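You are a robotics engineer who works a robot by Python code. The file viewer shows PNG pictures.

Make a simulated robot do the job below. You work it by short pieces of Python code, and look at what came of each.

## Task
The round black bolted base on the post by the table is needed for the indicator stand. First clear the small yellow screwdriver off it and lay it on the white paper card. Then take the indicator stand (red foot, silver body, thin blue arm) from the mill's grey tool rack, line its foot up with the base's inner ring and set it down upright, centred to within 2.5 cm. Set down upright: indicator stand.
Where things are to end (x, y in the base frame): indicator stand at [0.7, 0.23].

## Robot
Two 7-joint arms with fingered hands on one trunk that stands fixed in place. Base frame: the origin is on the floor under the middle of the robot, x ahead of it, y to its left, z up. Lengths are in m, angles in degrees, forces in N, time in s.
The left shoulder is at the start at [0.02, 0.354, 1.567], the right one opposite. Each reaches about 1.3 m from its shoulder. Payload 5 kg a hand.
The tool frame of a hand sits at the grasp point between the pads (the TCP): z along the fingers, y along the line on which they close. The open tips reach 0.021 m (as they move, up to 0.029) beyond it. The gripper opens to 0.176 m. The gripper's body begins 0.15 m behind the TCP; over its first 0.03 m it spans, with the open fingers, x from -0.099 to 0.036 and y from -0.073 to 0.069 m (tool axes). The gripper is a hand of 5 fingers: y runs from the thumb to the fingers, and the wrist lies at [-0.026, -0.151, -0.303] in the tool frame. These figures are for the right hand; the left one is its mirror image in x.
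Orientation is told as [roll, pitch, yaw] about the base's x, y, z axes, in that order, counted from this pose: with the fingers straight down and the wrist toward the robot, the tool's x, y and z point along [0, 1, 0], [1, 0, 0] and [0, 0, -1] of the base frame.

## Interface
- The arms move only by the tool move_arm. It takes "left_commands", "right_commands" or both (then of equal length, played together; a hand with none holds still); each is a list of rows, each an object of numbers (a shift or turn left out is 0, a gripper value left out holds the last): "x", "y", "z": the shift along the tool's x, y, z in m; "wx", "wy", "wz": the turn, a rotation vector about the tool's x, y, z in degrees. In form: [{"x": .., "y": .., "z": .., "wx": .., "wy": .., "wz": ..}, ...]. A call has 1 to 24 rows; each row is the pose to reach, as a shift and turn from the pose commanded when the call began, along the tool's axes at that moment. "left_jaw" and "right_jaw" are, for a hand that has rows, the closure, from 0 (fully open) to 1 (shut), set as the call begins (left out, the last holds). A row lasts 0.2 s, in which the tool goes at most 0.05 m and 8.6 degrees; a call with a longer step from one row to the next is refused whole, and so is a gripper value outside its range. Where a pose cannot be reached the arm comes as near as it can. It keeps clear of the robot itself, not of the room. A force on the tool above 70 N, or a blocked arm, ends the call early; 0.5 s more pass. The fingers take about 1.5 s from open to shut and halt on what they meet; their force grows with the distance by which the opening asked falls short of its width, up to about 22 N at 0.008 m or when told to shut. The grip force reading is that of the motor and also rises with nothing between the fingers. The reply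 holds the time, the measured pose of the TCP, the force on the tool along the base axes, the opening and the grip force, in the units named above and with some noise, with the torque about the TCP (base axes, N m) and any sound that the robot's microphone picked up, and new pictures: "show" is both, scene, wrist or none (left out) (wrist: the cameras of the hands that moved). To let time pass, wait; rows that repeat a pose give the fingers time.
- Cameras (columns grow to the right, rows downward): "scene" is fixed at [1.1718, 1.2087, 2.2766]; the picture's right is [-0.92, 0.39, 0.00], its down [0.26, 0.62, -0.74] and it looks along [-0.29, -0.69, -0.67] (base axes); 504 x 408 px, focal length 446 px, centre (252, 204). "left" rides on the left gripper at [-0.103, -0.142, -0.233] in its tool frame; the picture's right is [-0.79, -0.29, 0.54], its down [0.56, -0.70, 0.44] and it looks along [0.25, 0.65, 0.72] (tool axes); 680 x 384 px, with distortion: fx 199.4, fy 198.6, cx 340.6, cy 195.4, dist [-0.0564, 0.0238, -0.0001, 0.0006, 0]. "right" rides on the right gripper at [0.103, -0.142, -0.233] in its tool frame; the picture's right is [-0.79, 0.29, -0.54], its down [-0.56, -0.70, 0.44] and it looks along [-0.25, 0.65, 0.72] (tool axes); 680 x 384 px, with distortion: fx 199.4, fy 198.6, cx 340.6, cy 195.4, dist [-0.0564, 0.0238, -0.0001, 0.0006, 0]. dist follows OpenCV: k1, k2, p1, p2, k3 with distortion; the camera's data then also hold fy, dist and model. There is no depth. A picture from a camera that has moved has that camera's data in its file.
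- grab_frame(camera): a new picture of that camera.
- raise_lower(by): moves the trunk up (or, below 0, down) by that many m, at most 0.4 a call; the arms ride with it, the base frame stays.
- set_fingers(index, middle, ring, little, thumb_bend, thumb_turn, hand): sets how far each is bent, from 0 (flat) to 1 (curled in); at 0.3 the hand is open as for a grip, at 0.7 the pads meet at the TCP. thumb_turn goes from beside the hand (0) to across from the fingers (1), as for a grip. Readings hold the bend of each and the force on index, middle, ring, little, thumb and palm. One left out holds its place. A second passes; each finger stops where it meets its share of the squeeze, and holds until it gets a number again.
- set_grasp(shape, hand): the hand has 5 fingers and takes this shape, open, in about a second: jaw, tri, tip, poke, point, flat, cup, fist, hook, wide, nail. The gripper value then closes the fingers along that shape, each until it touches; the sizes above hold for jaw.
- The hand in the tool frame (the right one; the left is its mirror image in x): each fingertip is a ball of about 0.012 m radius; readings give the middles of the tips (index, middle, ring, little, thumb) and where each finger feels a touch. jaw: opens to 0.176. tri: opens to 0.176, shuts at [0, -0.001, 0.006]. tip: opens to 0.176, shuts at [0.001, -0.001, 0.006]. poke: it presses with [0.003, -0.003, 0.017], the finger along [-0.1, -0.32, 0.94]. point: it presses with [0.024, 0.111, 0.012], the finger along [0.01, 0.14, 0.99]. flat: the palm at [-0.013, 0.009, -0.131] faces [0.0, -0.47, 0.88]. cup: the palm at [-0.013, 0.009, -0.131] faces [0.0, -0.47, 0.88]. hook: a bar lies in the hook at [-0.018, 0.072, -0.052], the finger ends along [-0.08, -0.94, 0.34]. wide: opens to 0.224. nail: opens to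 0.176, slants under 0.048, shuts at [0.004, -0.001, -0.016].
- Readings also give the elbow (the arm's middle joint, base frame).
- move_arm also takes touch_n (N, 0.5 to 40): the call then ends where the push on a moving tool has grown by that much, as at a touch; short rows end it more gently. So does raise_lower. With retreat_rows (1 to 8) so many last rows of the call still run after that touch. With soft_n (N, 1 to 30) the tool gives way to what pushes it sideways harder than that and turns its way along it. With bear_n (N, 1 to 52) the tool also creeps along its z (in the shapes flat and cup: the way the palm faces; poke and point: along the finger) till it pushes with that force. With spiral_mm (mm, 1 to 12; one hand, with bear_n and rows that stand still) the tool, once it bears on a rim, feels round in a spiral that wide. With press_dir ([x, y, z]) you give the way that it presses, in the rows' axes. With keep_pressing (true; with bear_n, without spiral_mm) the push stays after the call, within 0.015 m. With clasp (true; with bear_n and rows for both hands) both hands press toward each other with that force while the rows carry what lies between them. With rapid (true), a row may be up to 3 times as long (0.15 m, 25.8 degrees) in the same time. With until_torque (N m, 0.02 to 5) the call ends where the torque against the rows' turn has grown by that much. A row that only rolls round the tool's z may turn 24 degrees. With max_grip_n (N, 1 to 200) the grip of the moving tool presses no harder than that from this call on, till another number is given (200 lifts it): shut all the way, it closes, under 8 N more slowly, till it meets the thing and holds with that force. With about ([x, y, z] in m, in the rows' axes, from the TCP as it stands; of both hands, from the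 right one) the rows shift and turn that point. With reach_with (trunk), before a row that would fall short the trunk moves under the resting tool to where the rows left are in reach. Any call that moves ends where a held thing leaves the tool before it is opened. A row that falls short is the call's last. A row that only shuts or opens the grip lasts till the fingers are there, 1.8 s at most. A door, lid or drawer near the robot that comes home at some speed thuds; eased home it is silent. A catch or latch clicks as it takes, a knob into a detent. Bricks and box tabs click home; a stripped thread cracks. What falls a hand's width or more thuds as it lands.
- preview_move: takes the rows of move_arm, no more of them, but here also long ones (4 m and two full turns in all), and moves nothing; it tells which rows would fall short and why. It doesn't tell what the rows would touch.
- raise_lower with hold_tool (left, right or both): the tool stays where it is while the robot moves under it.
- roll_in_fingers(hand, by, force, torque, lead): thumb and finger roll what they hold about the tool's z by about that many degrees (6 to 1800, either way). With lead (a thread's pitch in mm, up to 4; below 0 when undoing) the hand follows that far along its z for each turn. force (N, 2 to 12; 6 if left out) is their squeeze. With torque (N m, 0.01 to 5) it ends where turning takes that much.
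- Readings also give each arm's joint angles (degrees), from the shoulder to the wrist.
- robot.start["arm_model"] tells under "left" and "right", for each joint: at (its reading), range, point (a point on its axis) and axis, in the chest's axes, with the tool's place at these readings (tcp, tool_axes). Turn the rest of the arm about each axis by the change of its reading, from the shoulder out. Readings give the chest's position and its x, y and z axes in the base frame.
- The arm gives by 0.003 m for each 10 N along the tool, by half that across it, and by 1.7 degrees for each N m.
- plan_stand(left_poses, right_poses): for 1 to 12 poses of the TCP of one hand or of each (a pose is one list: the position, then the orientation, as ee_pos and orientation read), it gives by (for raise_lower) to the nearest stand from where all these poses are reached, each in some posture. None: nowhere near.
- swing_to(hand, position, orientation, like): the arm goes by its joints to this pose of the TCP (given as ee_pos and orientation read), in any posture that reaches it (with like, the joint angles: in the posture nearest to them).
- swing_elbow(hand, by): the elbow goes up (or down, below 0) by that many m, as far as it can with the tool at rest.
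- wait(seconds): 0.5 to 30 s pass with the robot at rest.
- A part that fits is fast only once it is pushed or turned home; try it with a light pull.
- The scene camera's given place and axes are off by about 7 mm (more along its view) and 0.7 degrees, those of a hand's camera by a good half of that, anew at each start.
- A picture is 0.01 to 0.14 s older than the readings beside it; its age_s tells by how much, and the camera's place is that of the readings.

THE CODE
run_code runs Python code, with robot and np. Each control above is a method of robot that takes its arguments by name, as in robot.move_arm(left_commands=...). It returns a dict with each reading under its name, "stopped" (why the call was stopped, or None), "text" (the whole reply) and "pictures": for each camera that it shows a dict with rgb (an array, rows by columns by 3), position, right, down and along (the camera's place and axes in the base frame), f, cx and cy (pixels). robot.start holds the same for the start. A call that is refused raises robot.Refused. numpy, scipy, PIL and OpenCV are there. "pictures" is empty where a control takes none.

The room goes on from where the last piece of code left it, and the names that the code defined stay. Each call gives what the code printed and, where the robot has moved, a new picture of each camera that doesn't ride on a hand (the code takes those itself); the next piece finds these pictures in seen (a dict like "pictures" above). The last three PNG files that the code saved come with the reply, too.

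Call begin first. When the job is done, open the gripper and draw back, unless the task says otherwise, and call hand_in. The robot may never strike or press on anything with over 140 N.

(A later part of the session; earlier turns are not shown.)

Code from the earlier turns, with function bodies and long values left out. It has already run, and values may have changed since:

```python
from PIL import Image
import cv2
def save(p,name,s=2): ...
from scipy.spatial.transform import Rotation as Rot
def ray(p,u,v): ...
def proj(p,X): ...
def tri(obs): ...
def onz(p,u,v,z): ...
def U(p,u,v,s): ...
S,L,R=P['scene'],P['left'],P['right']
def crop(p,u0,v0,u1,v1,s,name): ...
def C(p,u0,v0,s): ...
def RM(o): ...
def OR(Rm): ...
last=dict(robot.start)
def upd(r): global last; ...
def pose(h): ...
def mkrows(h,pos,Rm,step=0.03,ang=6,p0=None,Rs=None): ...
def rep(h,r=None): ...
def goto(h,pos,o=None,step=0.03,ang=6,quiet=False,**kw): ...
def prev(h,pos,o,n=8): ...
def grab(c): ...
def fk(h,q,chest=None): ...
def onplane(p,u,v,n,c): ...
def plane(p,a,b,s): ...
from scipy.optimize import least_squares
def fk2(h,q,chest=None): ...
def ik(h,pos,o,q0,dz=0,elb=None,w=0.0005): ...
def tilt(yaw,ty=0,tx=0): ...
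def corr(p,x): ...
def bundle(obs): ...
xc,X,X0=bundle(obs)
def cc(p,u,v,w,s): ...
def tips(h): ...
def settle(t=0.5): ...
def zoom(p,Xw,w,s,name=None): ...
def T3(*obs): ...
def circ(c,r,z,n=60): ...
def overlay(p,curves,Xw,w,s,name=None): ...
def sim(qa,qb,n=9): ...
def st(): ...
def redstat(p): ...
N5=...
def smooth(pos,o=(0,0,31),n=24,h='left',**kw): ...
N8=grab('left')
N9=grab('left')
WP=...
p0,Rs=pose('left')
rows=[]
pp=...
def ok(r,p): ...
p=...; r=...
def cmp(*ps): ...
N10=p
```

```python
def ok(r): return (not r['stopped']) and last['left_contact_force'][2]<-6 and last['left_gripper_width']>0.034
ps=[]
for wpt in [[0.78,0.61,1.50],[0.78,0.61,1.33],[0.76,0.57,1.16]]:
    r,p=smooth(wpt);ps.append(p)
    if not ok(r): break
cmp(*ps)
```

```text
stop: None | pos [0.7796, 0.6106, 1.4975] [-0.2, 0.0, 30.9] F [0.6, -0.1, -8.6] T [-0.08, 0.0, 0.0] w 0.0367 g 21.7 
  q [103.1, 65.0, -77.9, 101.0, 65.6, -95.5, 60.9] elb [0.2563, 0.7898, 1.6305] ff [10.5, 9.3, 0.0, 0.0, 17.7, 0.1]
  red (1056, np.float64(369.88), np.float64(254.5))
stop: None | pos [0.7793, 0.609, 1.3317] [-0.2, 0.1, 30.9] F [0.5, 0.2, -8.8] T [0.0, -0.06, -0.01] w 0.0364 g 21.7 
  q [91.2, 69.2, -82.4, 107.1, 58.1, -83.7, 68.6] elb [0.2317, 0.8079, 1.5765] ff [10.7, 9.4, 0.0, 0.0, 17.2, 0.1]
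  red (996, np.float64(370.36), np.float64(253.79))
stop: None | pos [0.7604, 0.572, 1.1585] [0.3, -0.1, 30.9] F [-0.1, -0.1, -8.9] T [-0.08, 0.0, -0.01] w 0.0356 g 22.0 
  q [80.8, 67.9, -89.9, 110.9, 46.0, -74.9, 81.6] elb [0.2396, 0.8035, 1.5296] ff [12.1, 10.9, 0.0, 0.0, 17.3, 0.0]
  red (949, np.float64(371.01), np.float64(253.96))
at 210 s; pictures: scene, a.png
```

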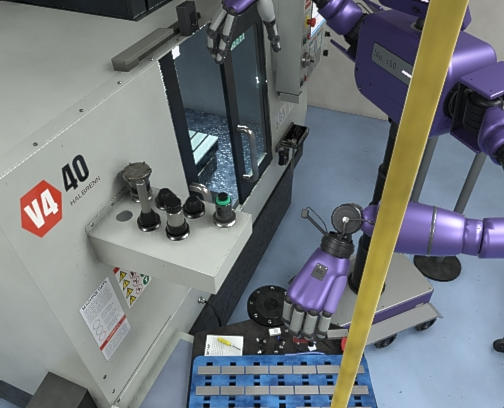

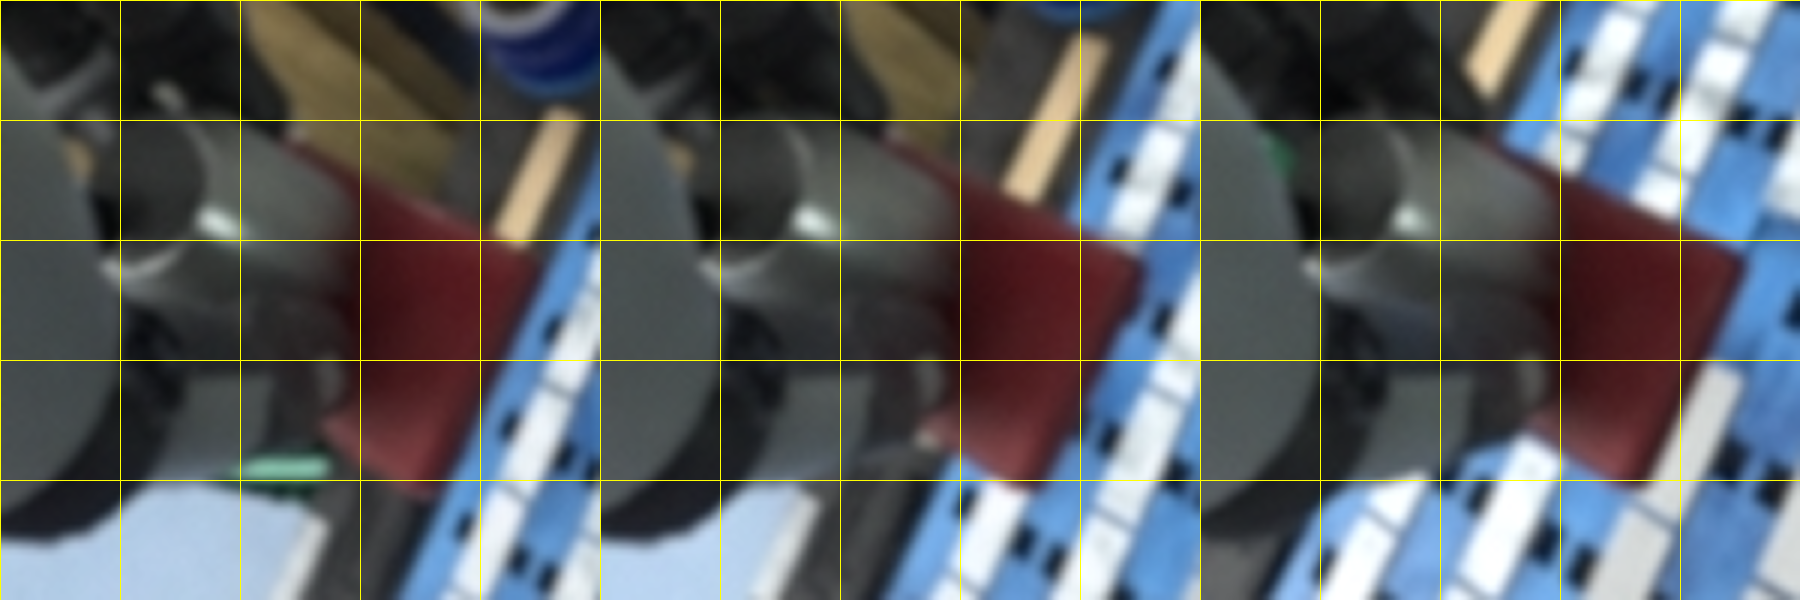

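```python
ps=[]
for wpt in [[0.735,0.48,1.01],[0.715,0.35,0.91],[0.703,0.23,0.85]]:
    r,p=smooth(wpt);ps.append(p)
    if not ok(r): break
settle();st();Q1=grab('left');cmp(*ps);save(Q1,'left.png',2)
```

```text
stop: None | pos [0.7346, 0.4809, 1.01] [0.2, -0.2, 30.9] F [0.1, -0.2, -9.2] T [-0.03, -0.04, 0.02] w 0.0361 g 22.1 
  q [69.6, 58.7, -94.4, 110.5, 32.3, -74.3, 97.0] elb [0.289, 0.7637, 1.4619] ff [11.4, 10.7, 0.0, 0.1, 17.1, 0.0]
  red (896, np.float64(372.14), np.float64(254.54))
stop: None | pos [0.7151, 0.3496, 0.9117] [-0.2, 0.2, 30.8] F [0.5, 0.7, -9.3] T [-0.07, -0.07, -0.02] w 0.036 g 21.5 
  q [63.0, 44.7, -97.1, 105.9, 25.1, -79.4, 108.1] elb [0.3585, 0.6794, 1.3882] ff [8.7, 10.1, 0.0, 0.0, 17.2, 0.1]
  red (928, np.float64(371.93), np.float64(256.16))
stop: None | pos [0.7048, 0.2292, 0.8501] [-0.1, 0.4, 31.6] F [-0.6, -0.1, -9.2] T [-0.05, -0.09, -0.02] w 0.0366 g 21.9 
  q [58.9, 30.8, -98.5, 97.6, 22.4, -83.7, 114.2] elb [0.3971, 0.579, 1.3272] ff [8.4, 9.2, 0.0, 0.0, 17.0, 0.0]
  red (913, np.float64(373.56), np.float64(256.35))
t 225.4 p [0.7047, 0.2291, 0.8502] Fm [0.51, 0.47, -8.87] F [0.4, 0.2, -8.5] T [-0.04, -0.02, -0.01] w 0.0367 g 21.7 ff [8.3, 9.1, 0.0, 0.0, 17.0, 0.0] 
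    touch [[-0.0056, 0.0219, 0.0068], [0.0148, 0.0215, 0.0062], None, None, [0.0016, -0.0231, 0.0053]] None
at 225 s; pictures: scene, a.png, left.png
```

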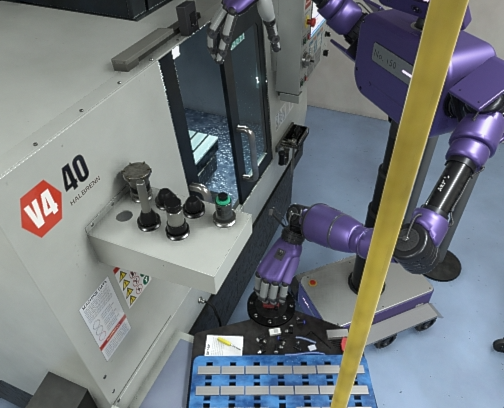

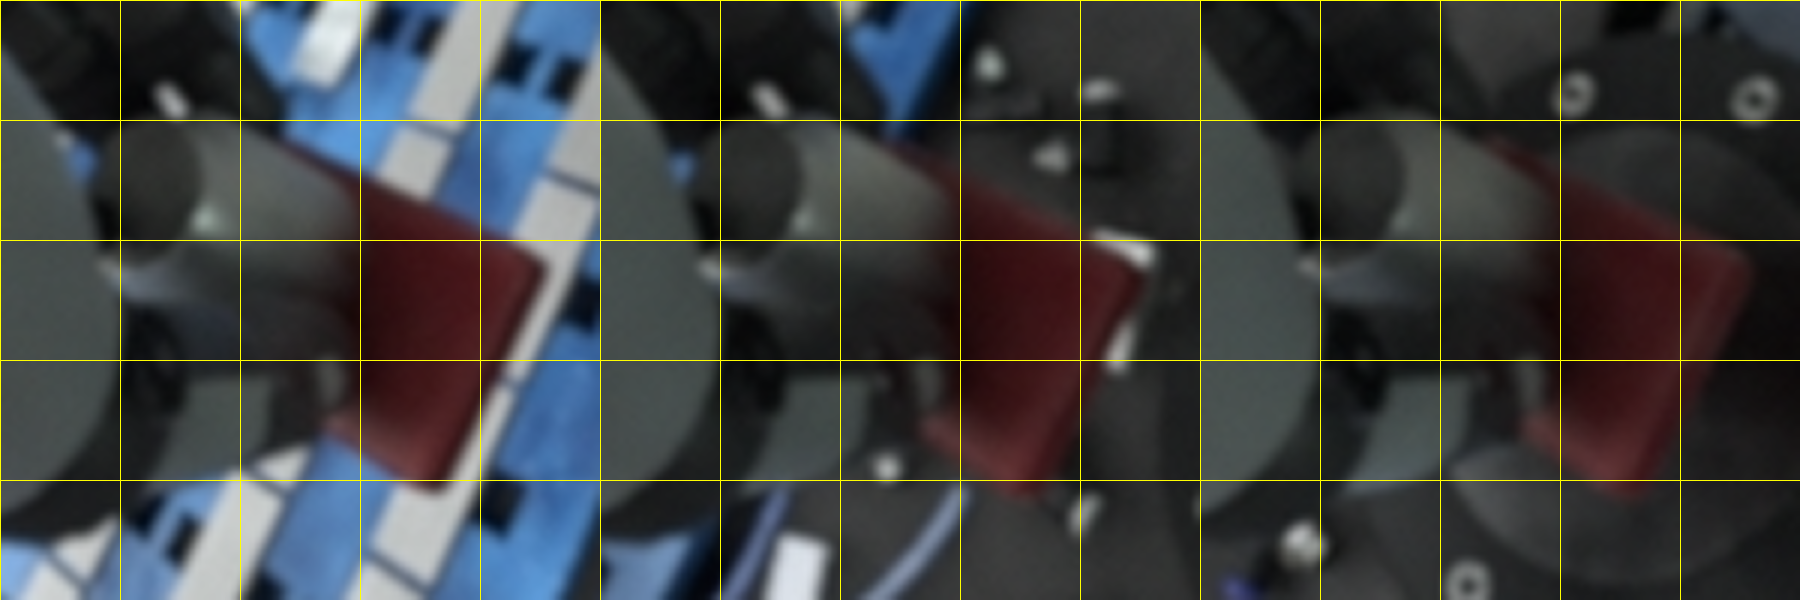

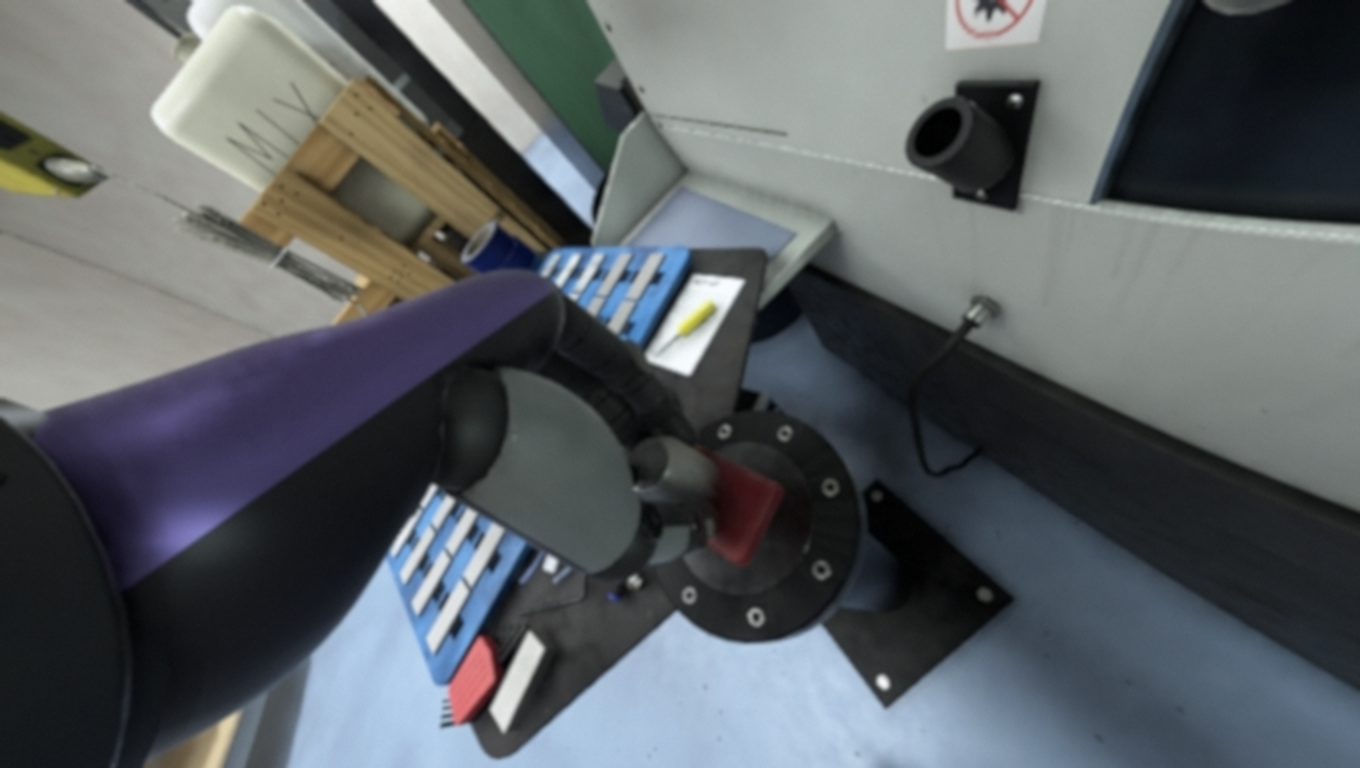

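```python
Qc=corr(Q1,xc)
bb=np.array([onz(*U(Qc,u,v,2),0.755)[:2] for u,v in [(785,433),(830,487),(822,570),(756,617),(689,595),(725,431)]])
s=least_squares(lambda x:np.linalg.norm(bb-x[:2],axis=1)-x[2],[0.7,0.23,0.08]);print('base',s.x,s.fun.round(4))
kq=C(Qc,300,200,6);zt=pose('left')[0][2]-0.029
Cq=onz(*kq(535,262),zt)[:2];Dq=onz(*kq(422,483),zt)[:2]
vq=(Cq-Dq)/np.linalg.norm(Cq-Dq);uq=np.array([-vq[1],vq[0]])
fc=(Cq+Dq)/2+0.053*uq;print(Cq,Dq,np.linalg.norm(Cq-Dq),np.degrees(np.arctan2(uq[1],uq[0])),'foot',fc,'tcp',pose('left')[0])
tgt=np.array([0.6985,0.229]);T=pose('left')[0][:2]+tgt-fc;print(T)
r,p=smooth([*T,0.81]);settle();st()
```

```text
base [0.69693634 0.22906252 0.08242283] [ 0.0002 -0.0004  0.0004 -0.0001 -0.      0.    ]
[0.70402144 0.16844786] [0.65375741 0.19105009] 0.05511200897060619 65.7879742810795 foot [0.70062549 0.22808678] tcp [0.7047 0.2291 0.8502]
[0.70257451 0.23001322]
stop: None | pos [0.7027, 0.232, 0.8108] [0.2, -0.5, 31.1] F [0.1, 0.6, -9.2] T [-0.03, -0.02, 0.0] w 0.0361 g 22.0 
  q [56.8, 29.3, -100.0, 93.8, 19.8, -81.2, 115.1] elb [0.3949, 0.5652, 1.3156] ff [9.4, 8.3, 0.1, 0.0, 16.6, 0.1]
  red (563, np.float64(373.91), np.float64(257.6))
t 230.9 p [0.7027, 0.2319, 0.8108] Fm [-0.11, -0.1, -8.64] F [-0.4, 1.0, -9.2] T [-0.03, -0.05, 0.02] w 0.0361 g 22.0 ff [9.4, 8.2, 0.0, 0.1, 16.6, 0.1] 
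    touch [[-0.0062, 0.0215, 0.007], [0.0149, 0.0217, 0.0066], None, None, [0.0003, -0.0242, 0.0048]] None
at 231 s; pictures: scene
```

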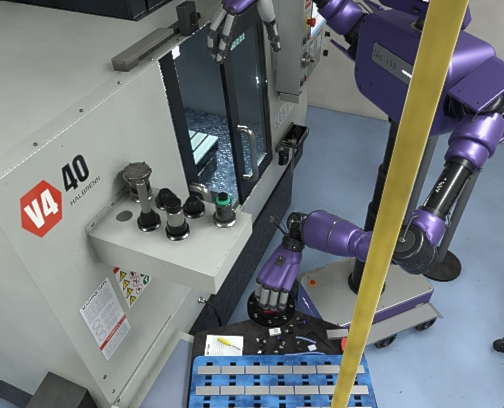

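```python
smooth([0.7022,0.2297,0.804],n=10)
for i in range(22):
    r=upd(robot.move_arm(left_commands=[{'z':0.001}]*3))
    print(last['left_ee_pos'],last['left_orientation'],last['left_mean force'],last['left_wrist_torque'],last['left_grasp_force'])
    if last['left_mean force'][2]>-0.7 or r['stopped']: break
settle(1);st();Q2=grab('left');zoom(Q2,[0.7,0.23,0.78],75,7,'a.png')
```

```text
stop: None | pos [0.7032, 0.2275, 0.802] [-0.1, 0.1, 31.0] F [-0.2, -0.8, -9.6] T [-0.03, -0.02, 0.0] w 0.0361 g 22.1 
  q [56.2, 29.0, -99.7, 92.8, 19.7, -80.2, 115.0] elb [0.3933, 0.5643, 1.3086] ff [10.0, 8.4, 0.1, 0.0, 17.0, 0.0]
  red (844, np.float64(372.91), np.float64(255.25))
[0.7036, 0.227, 0.8016] [-0.2, 0.0, 31.0] [0.34, 0.42, -9.08] [-0.06, -0.05, 0.01] 21.9
[0.7031, 0.2284, 0.801] [-0.2, 0.0, 31.0] [0.19, -0.38, -8.63] [-0.02, -0.02, -0.01] 21.6
[0.7031, 0.2283, 0.8012] [-0.2, 0.0, 31.0] [-0.04, 0.17, -8.7] [-0.02, -0.05, 0.0] 21.9
[0.7034, 0.2278, 0.7992] [-0.2, 0.1, 31.0] [0.07, -0.03, -8.93] [-0.03, -0.05, -0.01] 22.0
[0.7034, 0.2277, 0.7994] [-0.2, 0.0, 31.0] [-0.26, 0.18, -8.59] [0.0, 0.0, -0.06] 22.1
[0.7032, 0.2278, 0.7982] [-0.2, 0.0, 31.0] [-0.34, -0.14, -8.42] [-0.06, -0.05, 0.02] 22.3
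[0.7029, 0.2274, 0.7968] [-0.1, 0.0, 31.0] [0.12, -0.31, -8.21] [0.03, 0.02, -0.02] 22.4
[0.7032, 0.2295, 0.7958] [0.0, -0.2, 31.0] [-0.49, -0.15, -6.28] [0.08, -0.08, 0.0] 22.0
[0.7032, 0.2295, 0.7958] [0.0, -0.2, 31.0] [0.41, -0.56, -5.57] [0.05, -0.09, 0.0] 22.1
[0.7029, 0.2299, 0.7958] [0.0, -0.1, 31.0] [0.65, -0.97, -4.24] [-0.02, 0.1, 0.03] 22.0
[0.7031, 0.2297, 0.7955] [0.1, 0.1, 31.0] [-0.5, 0.89, 0.85] [0.05, 0.06, 0.07] 21.5
t 242.0 p [0.703, 0.2297, 0.7955] Fm [0.39, 1.01, 2.01] F [0.3, 2.2, 2.5] T [0.04, 0.03, 0.03] w 0.0366 g 21.7 ff [10.6, 10.6, 0.1, 0.0, 18.7, 0.0] 
    touch [[-0.0057, 0.0211, 0.0064], [0.0154, 0.0216, 0.007], None, None, [-0.0001, -0.0239, 0.0049]] None
a.png 269 166 7
at 242 s; pictures: scene, a.png
```

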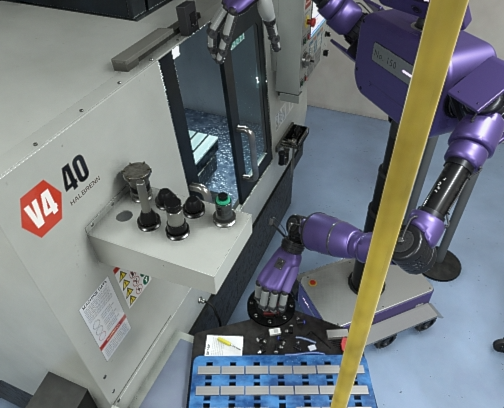

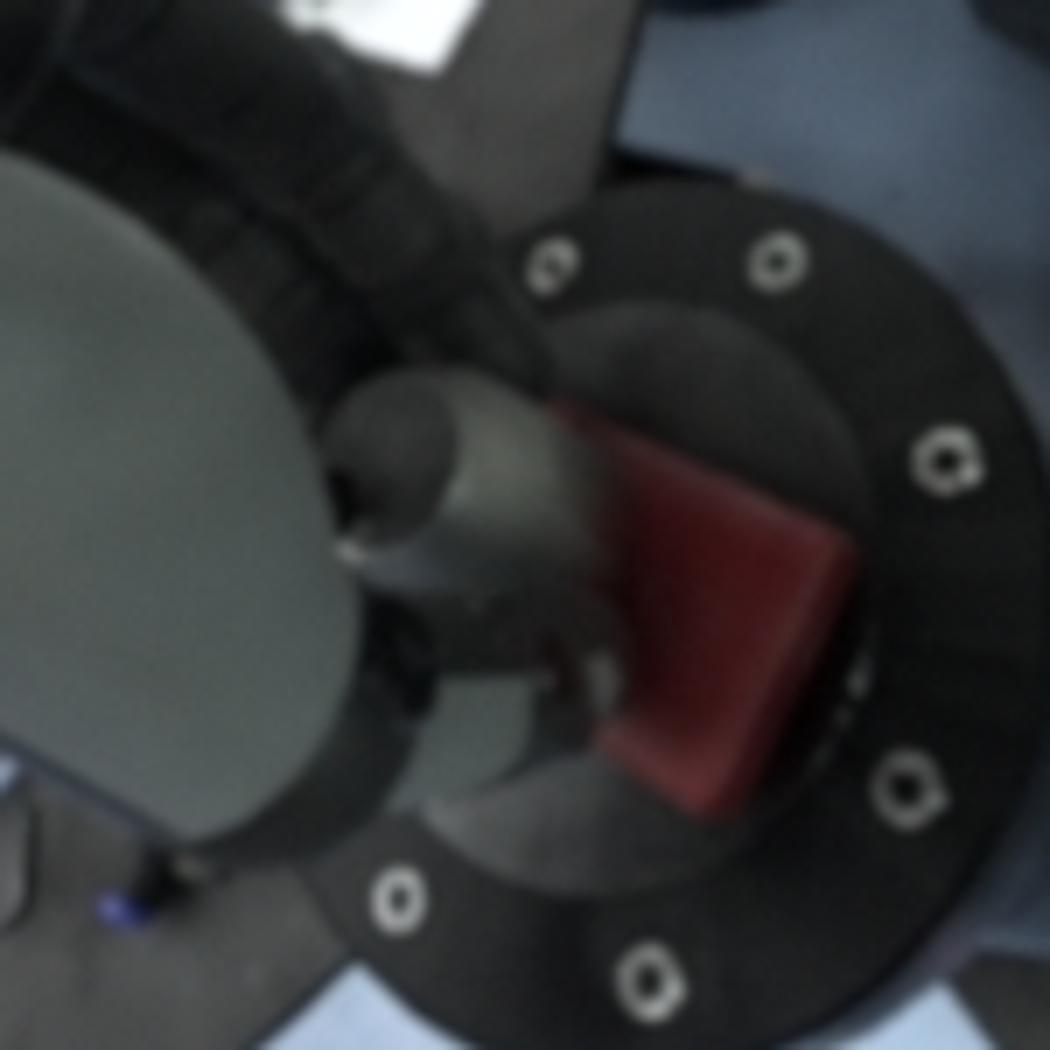

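```python
r=upd(robot.move_arm(left_commands=[{}]*4,max_grip_n=6));st()
for j in [0.73,0.68,0.62,0.56]:
    r=upd(robot.move_arm(left_commands=[{}]*3,left_jaw=j));st()
    if np.linalg.norm(last['left_contact_force'])>12: break
print(tips('left').round(3))
Q3=grab('left');zoom(Q3,[0.7,0.23,0.78],75,7,'a.png')
```

```text
t 243.2 p [0.7033, 0.2296, 0.7954] Fm [1.2, 1.16, 1.69] F [2.5, 1.7, 1.1] T [0.04, -0.03, -0.02] w 0.0387 g 6.1 ff [3.5, 5.3, 0.0, 0.0, 5.2, 0.1] 
    touch [[-0.006, 0.0204, 0.0061], [0.0155, 0.0201, 0.0072], None, None, [0.0023, -0.0236, 0.005]] None
t 246.2 p [0.703, 0.2294, 0.7964] Fm [-0.09, -0.03, -0.53] F [0.3, -0.4, 0.1] T [0.02, -0.02, 0.02] w 0.0487 g 0.1 ff [0.1, 0.1, 0.1, 0.0, 0.4, 0.0] 
    touch [None, None, None, None, [0.0025, -0.0252, 0.0054]] None
t 247.2 p [0.7032, 0.2294, 0.7965] Fm [0.05, 0.02, 0.0] F [0.1, 0.0, 0.4] T [-0.01, -0.01, 0.01] w 0.0563 g 0.0 ff [0.0, 0.0, 0.0, 0.0, 0.1, 0.0] 
    touch None None
t 248.2 p [0.7032, 0.2294, 0.7965] Fm [0.07, -0.15, 0.1] F [0.4, 0.2, 1.2] T [-0.01, -0.01, -0.01] w 0.0658 g 0.1 ff [0.1, 0.1, 0.0, 0.0, 0.0, 0.0] 
    touch None None
t 249.2 p [0.7032, 0.2294, 0.7965] Fm [0.1, -0.16, -0.25] F [-0.2, -0.4, 0.4] T [0.02, 0.01, 0.0] w 0.0753 g 0.0 ff [0.0, 0.0, 0.0, 0.2, 0.1, 0.0] 
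    touch None None
[[0.752 0.246 0.79 ]
 [0.737 0.273 0.789]
 [0.723 0.297 0.796]
 [0.712 0.322 0.817]
 [0.659 0.203 0.791]]
a.png 271 166 7
at 249 s; pictures: scene, a.png
```

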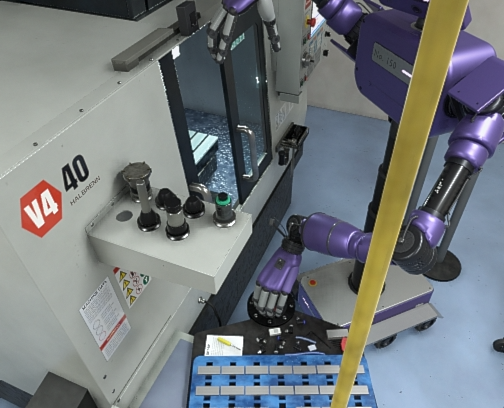

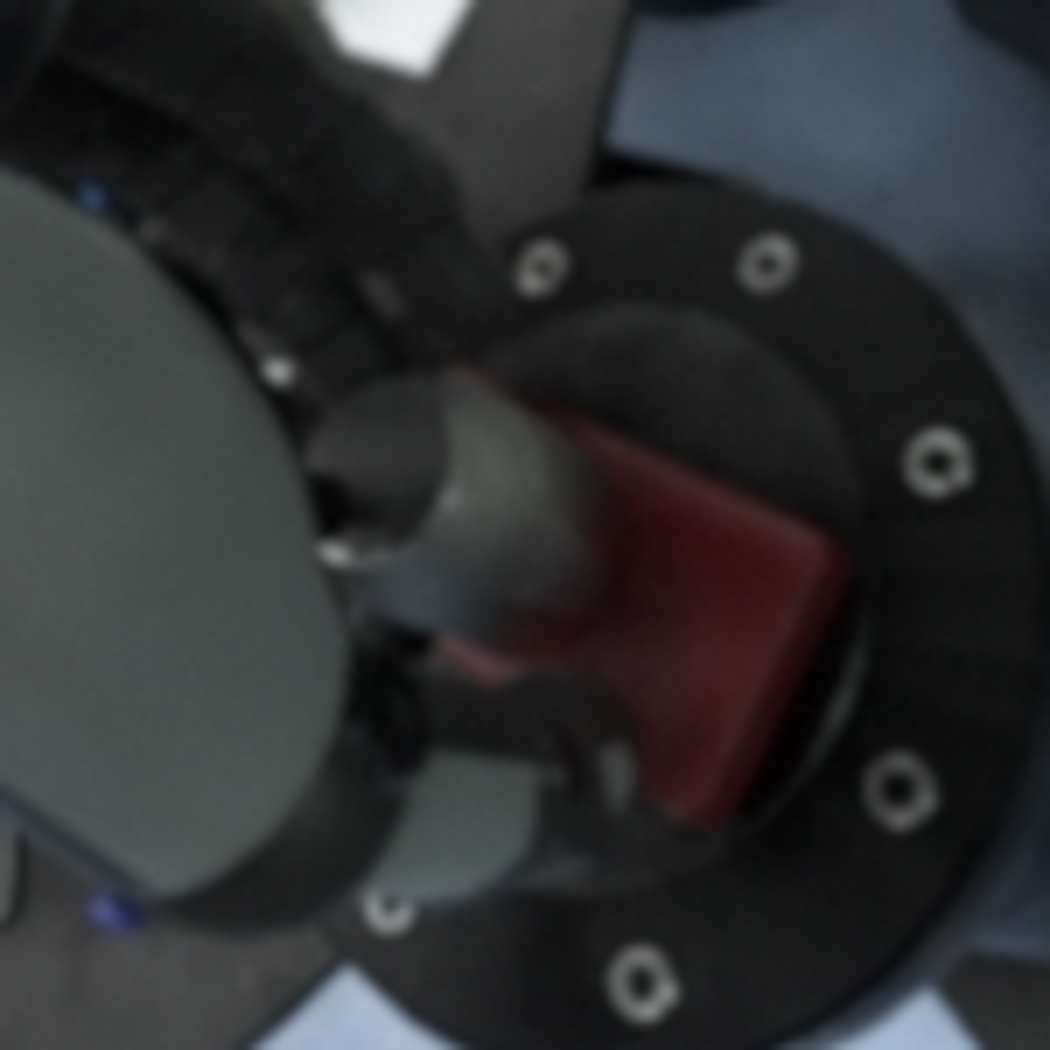

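```python
p=pose('left')[0]
r=goto('left',[p[0],p[1],0.82],[0,0,31],step=0.004,touch_n=3)
if not r['stopped']:
    r=upd(robot.move_arm(left_commands=[{}]*4,left_jaw=0.4));st()
    r=goto('left',[p[0],p[1],0.97],[0,0,31],step=0.008,touch_n=3)
settle();Q4=grab('left');save(Q4,'left.png',2)
```

```text
stop: None | pos [0.7033, 0.2282, 0.8156] [0.0, -0.1, 31.0] F [0.8, -0.1, 1.0] T [0.0, 0.01, -0.01] w 0.0754 g 0.1 
  q [56.5, 29.7, -98.9, 94.4, 19.9, -81.4, 114.5] elb [0.3943, 0.5714, 1.3139] ff [0.1, 0.0, 0.0, 0.0, 0.1, 0.0]
t 252.1 p [0.7033, 0.2286, 0.8155] Fm [0.22, 0.25, 0.14] F [-0.5, -0.2, -0.1] T [-0.03, -0.01, -0.03] w 0.1038 g 0.0 ff [0.0, 0.1, 0.0, 0.1, 0.0, 0.1] 
    touch None None
stop: None | pos [0.7032, 0.2298, 0.9695] [0.1, 0.0, 31.0] F [0.3, 0.3, -0.8] T [-0.02, 0.01, 0.01] w 0.1039 g 0.0 
  q [64.7, 34.4, -94.2, 108.4, 28.3, -92.2, 111.0] elb [0.4086, 0.6053, 1.3811] ff [0.1, 0.1, 0.0, 0.0, 0.1, 0.1]
at 259 s; pictures: scene, left.png
```

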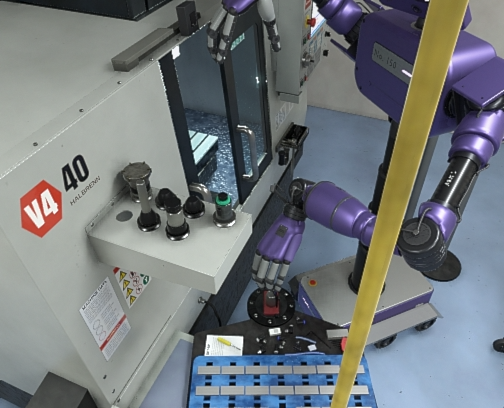

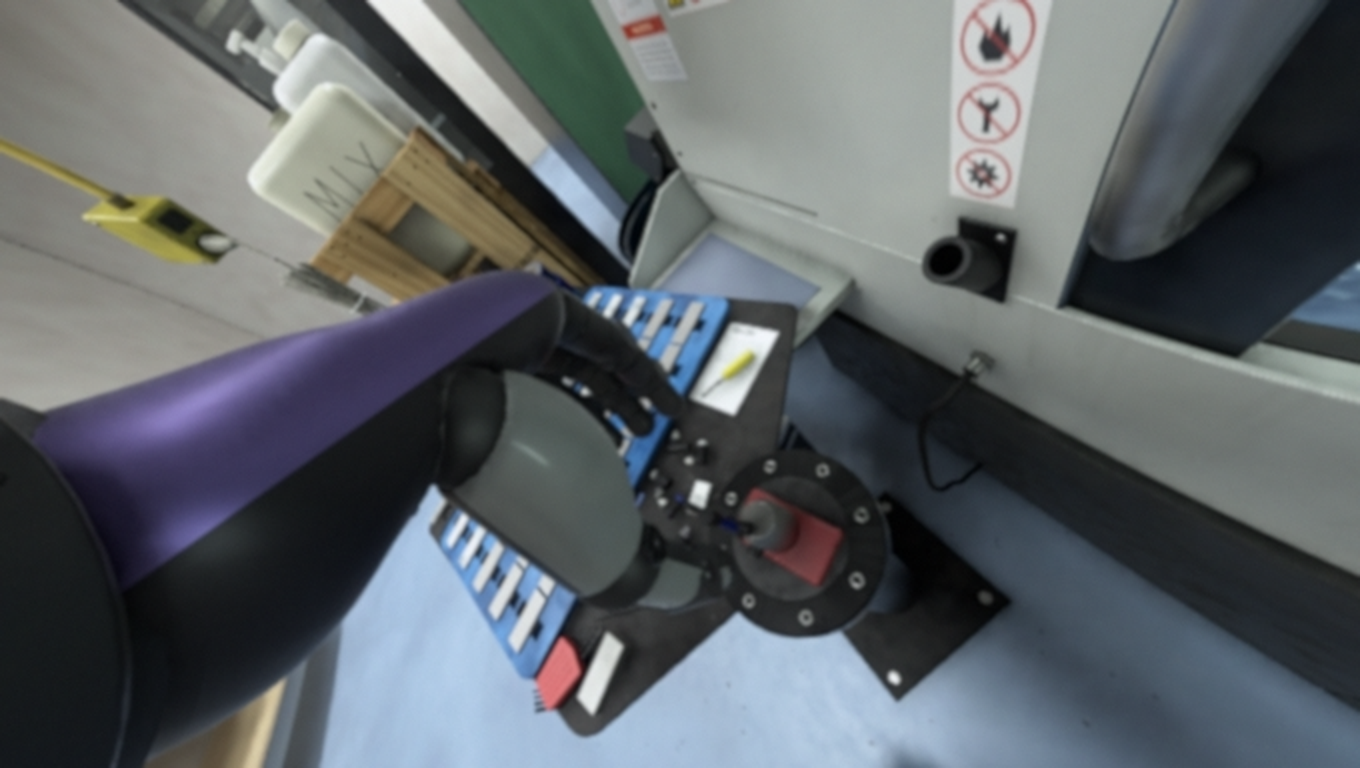

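```python
goto('left',[0.70,0.42,1.0],[0,0,20],step=0.025,left_jaw=0.0);settle()
Q5=grab('left')
goto('left',[0.64,0.52,1.05],[0,0,10],step=0.025);settle(2)
k5=zoom(Q5,[0.7,0.23,0.79],65,8,'a.png')
S9=grab('scene');R9=grab('right')
im1=np.hstack([cv2.resize(p['rgb'][150:370,90:350],None,fx=3,fy=3,interpolation=cv2.INTER_CUBIC) for p in (S,S9)]);Image.fromarray(im1).save('b.png')
im1=np.hstack([cv2.resize(p['rgb'][0:320,0:310],None,fx=3,fy=3,interpolation=cv2.INTER_CUBIC) for p in (R,R9)]);Image.fromarray(im1).save('c.png')
Qc=corr(Q4,xc)
bb=np.array([onz(*U(Qc,u,v,2),0.755)[:2] for u,v in [(823,470),(862,514),(856,580),(806,617),(748,600),(770,466),(731,498)]])
s=least_squares(lambda x:np.linalg.norm(bb-x[:2],axis=1)-x[2],[0.7,0.23,0.08]);print('base',s.x)
print('foot diag centre',(onz(*U(Qc,756,489,2),0.768)+onz(*U(Qc,820,585,2),0.768))/2)
```

```text
stop: None | pos [0.7009, 0.4187, 1.0026] [-0.7, 0.0, 19.9] F [0.1, 0.6, 0.9] T [-0.03, -0.04, -0.01] w 0.169 g 0.0 
  q [68.9, 58.7, -96.4, 115.9, 29.0, -70.6, 93.8] elb [0.2934, 0.7607, 1.4581] ff [0.0, 0.0, 0.0, 0.0, 0.0, 0.0]
stop: None | pos [0.6406, 0.5233, 1.0495] [0.0, 0.2, 9.6] F [-0.2, 0.0, -0.5] T [0.02, 0.05, 0.01] w 0.169 g 0.0 
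  q [71.5, 76.8, -97.1, 123.2, 33.2, -56.6, 76.9] elb [0.16, 0.8355, 1.5181] ff [0.0, 0.0, 0.1, 0.0, 0.0, 0.1]
a.png 426 186 8
base [0.69690338 0.22928335 0.0822798 ]
foot diag centre [0.69622234 0.22597873 0.768     ]
at 267 s; pictures: scene, a.png, b.png, c.png
```

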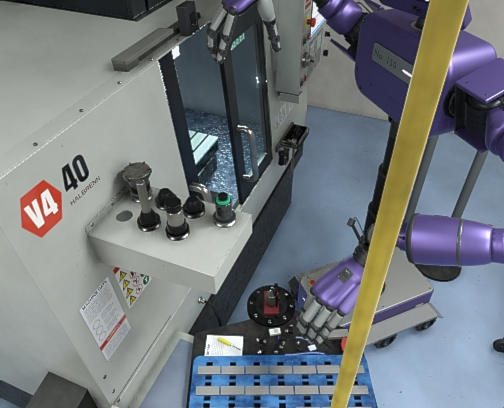

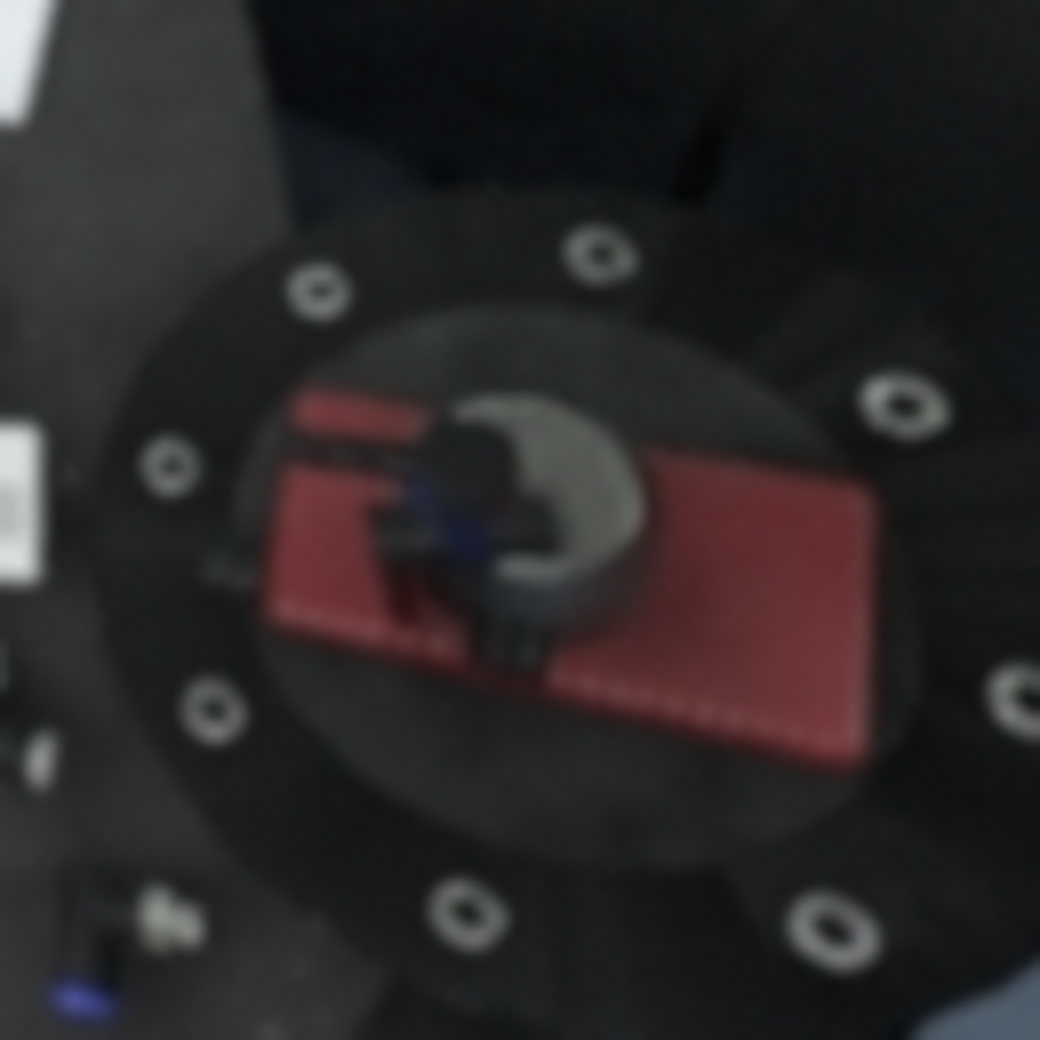

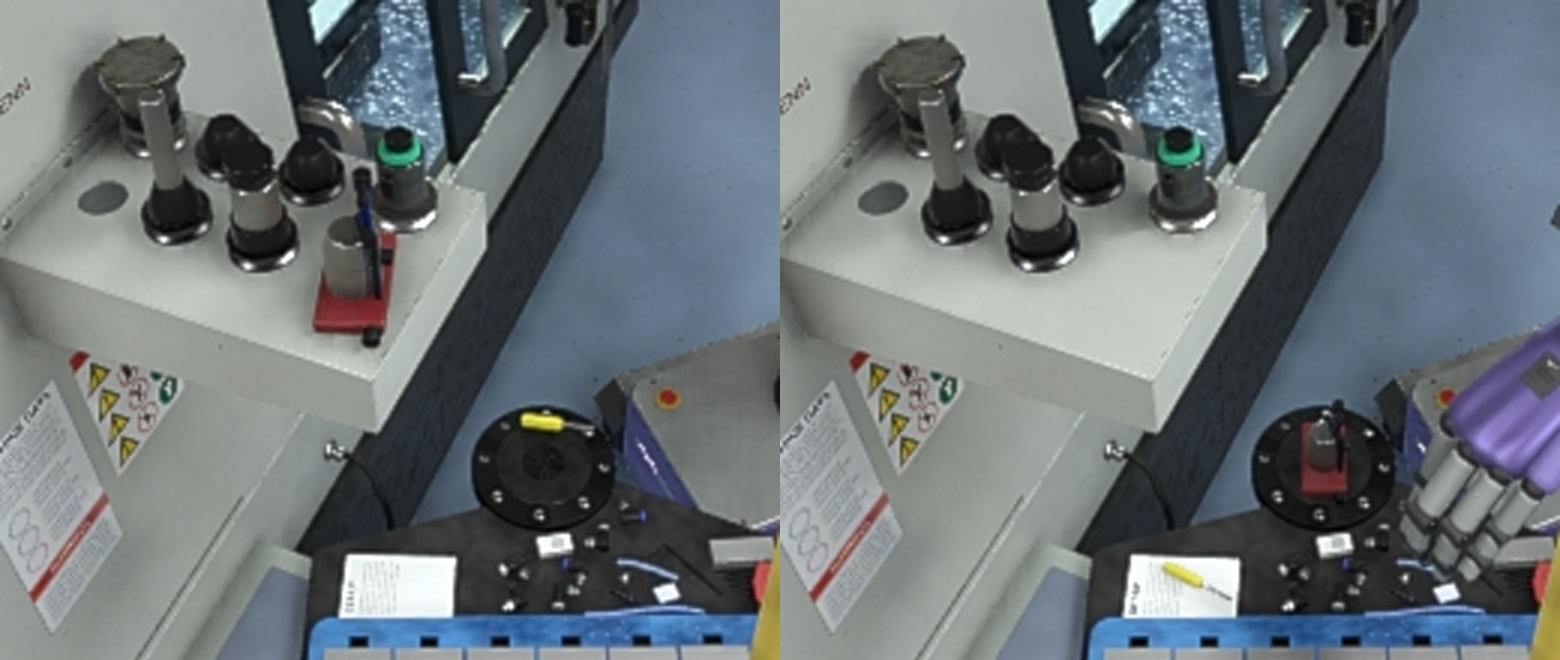

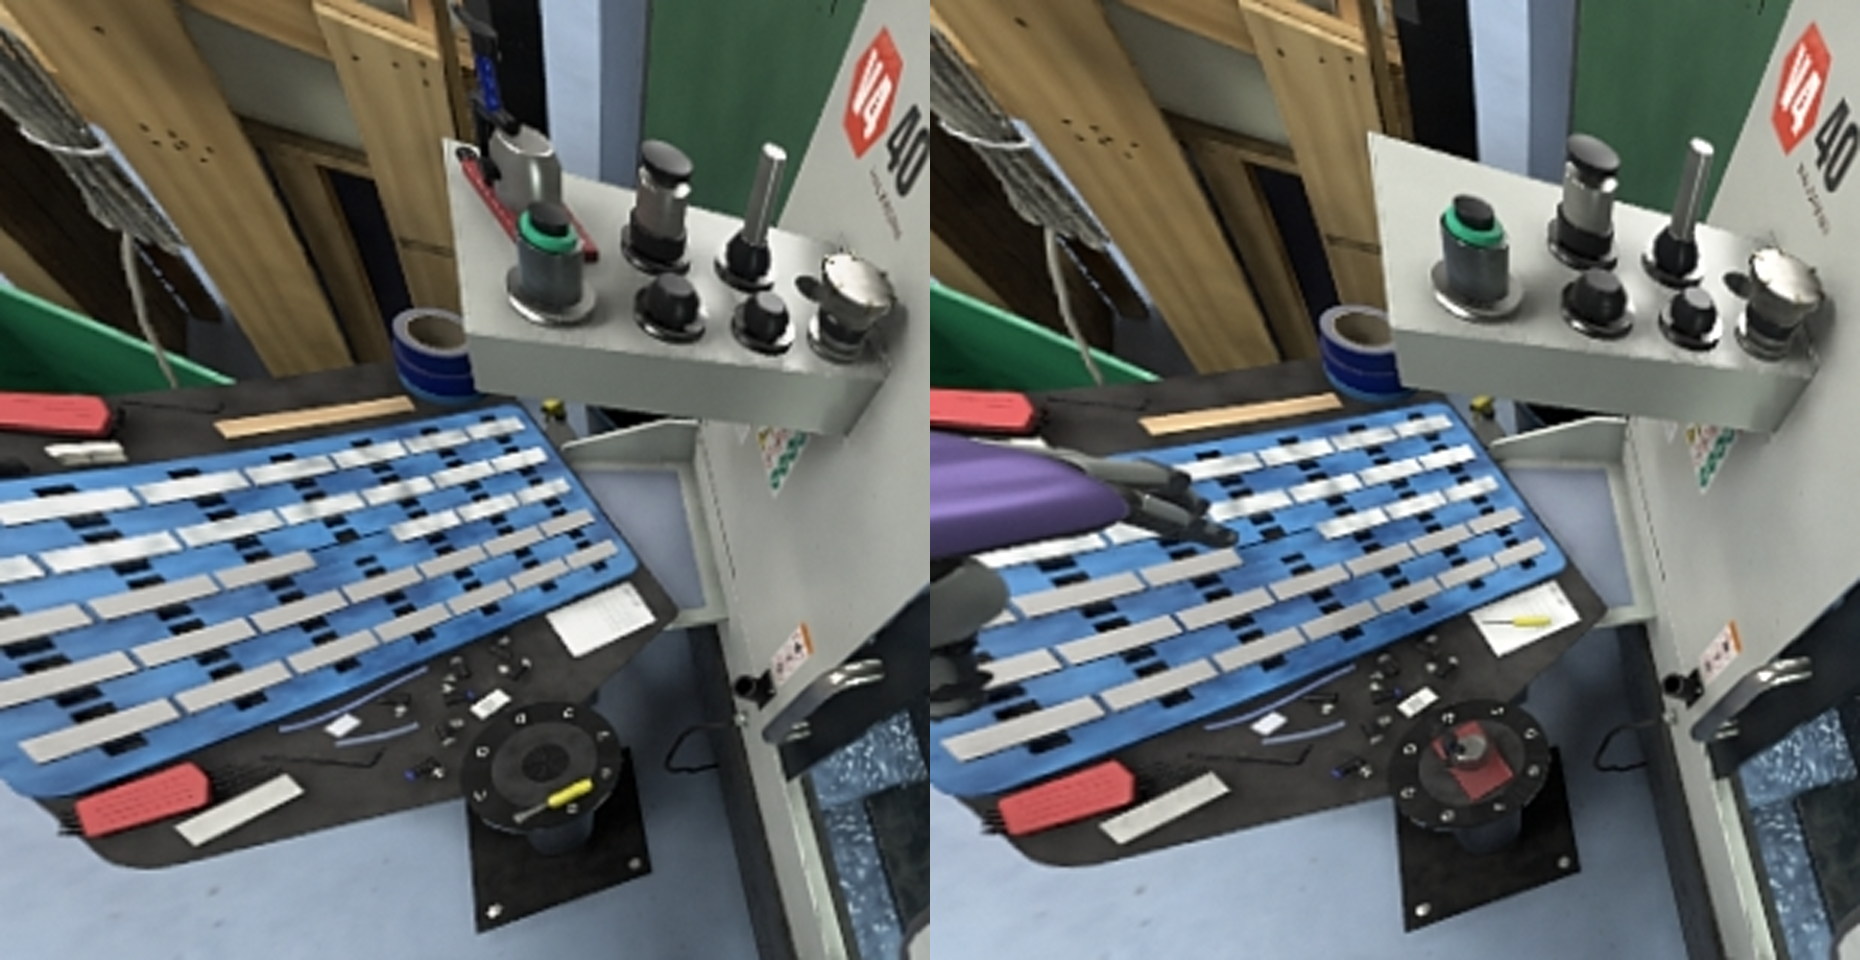

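Request:
hand_in()

```text
Handed in.
```

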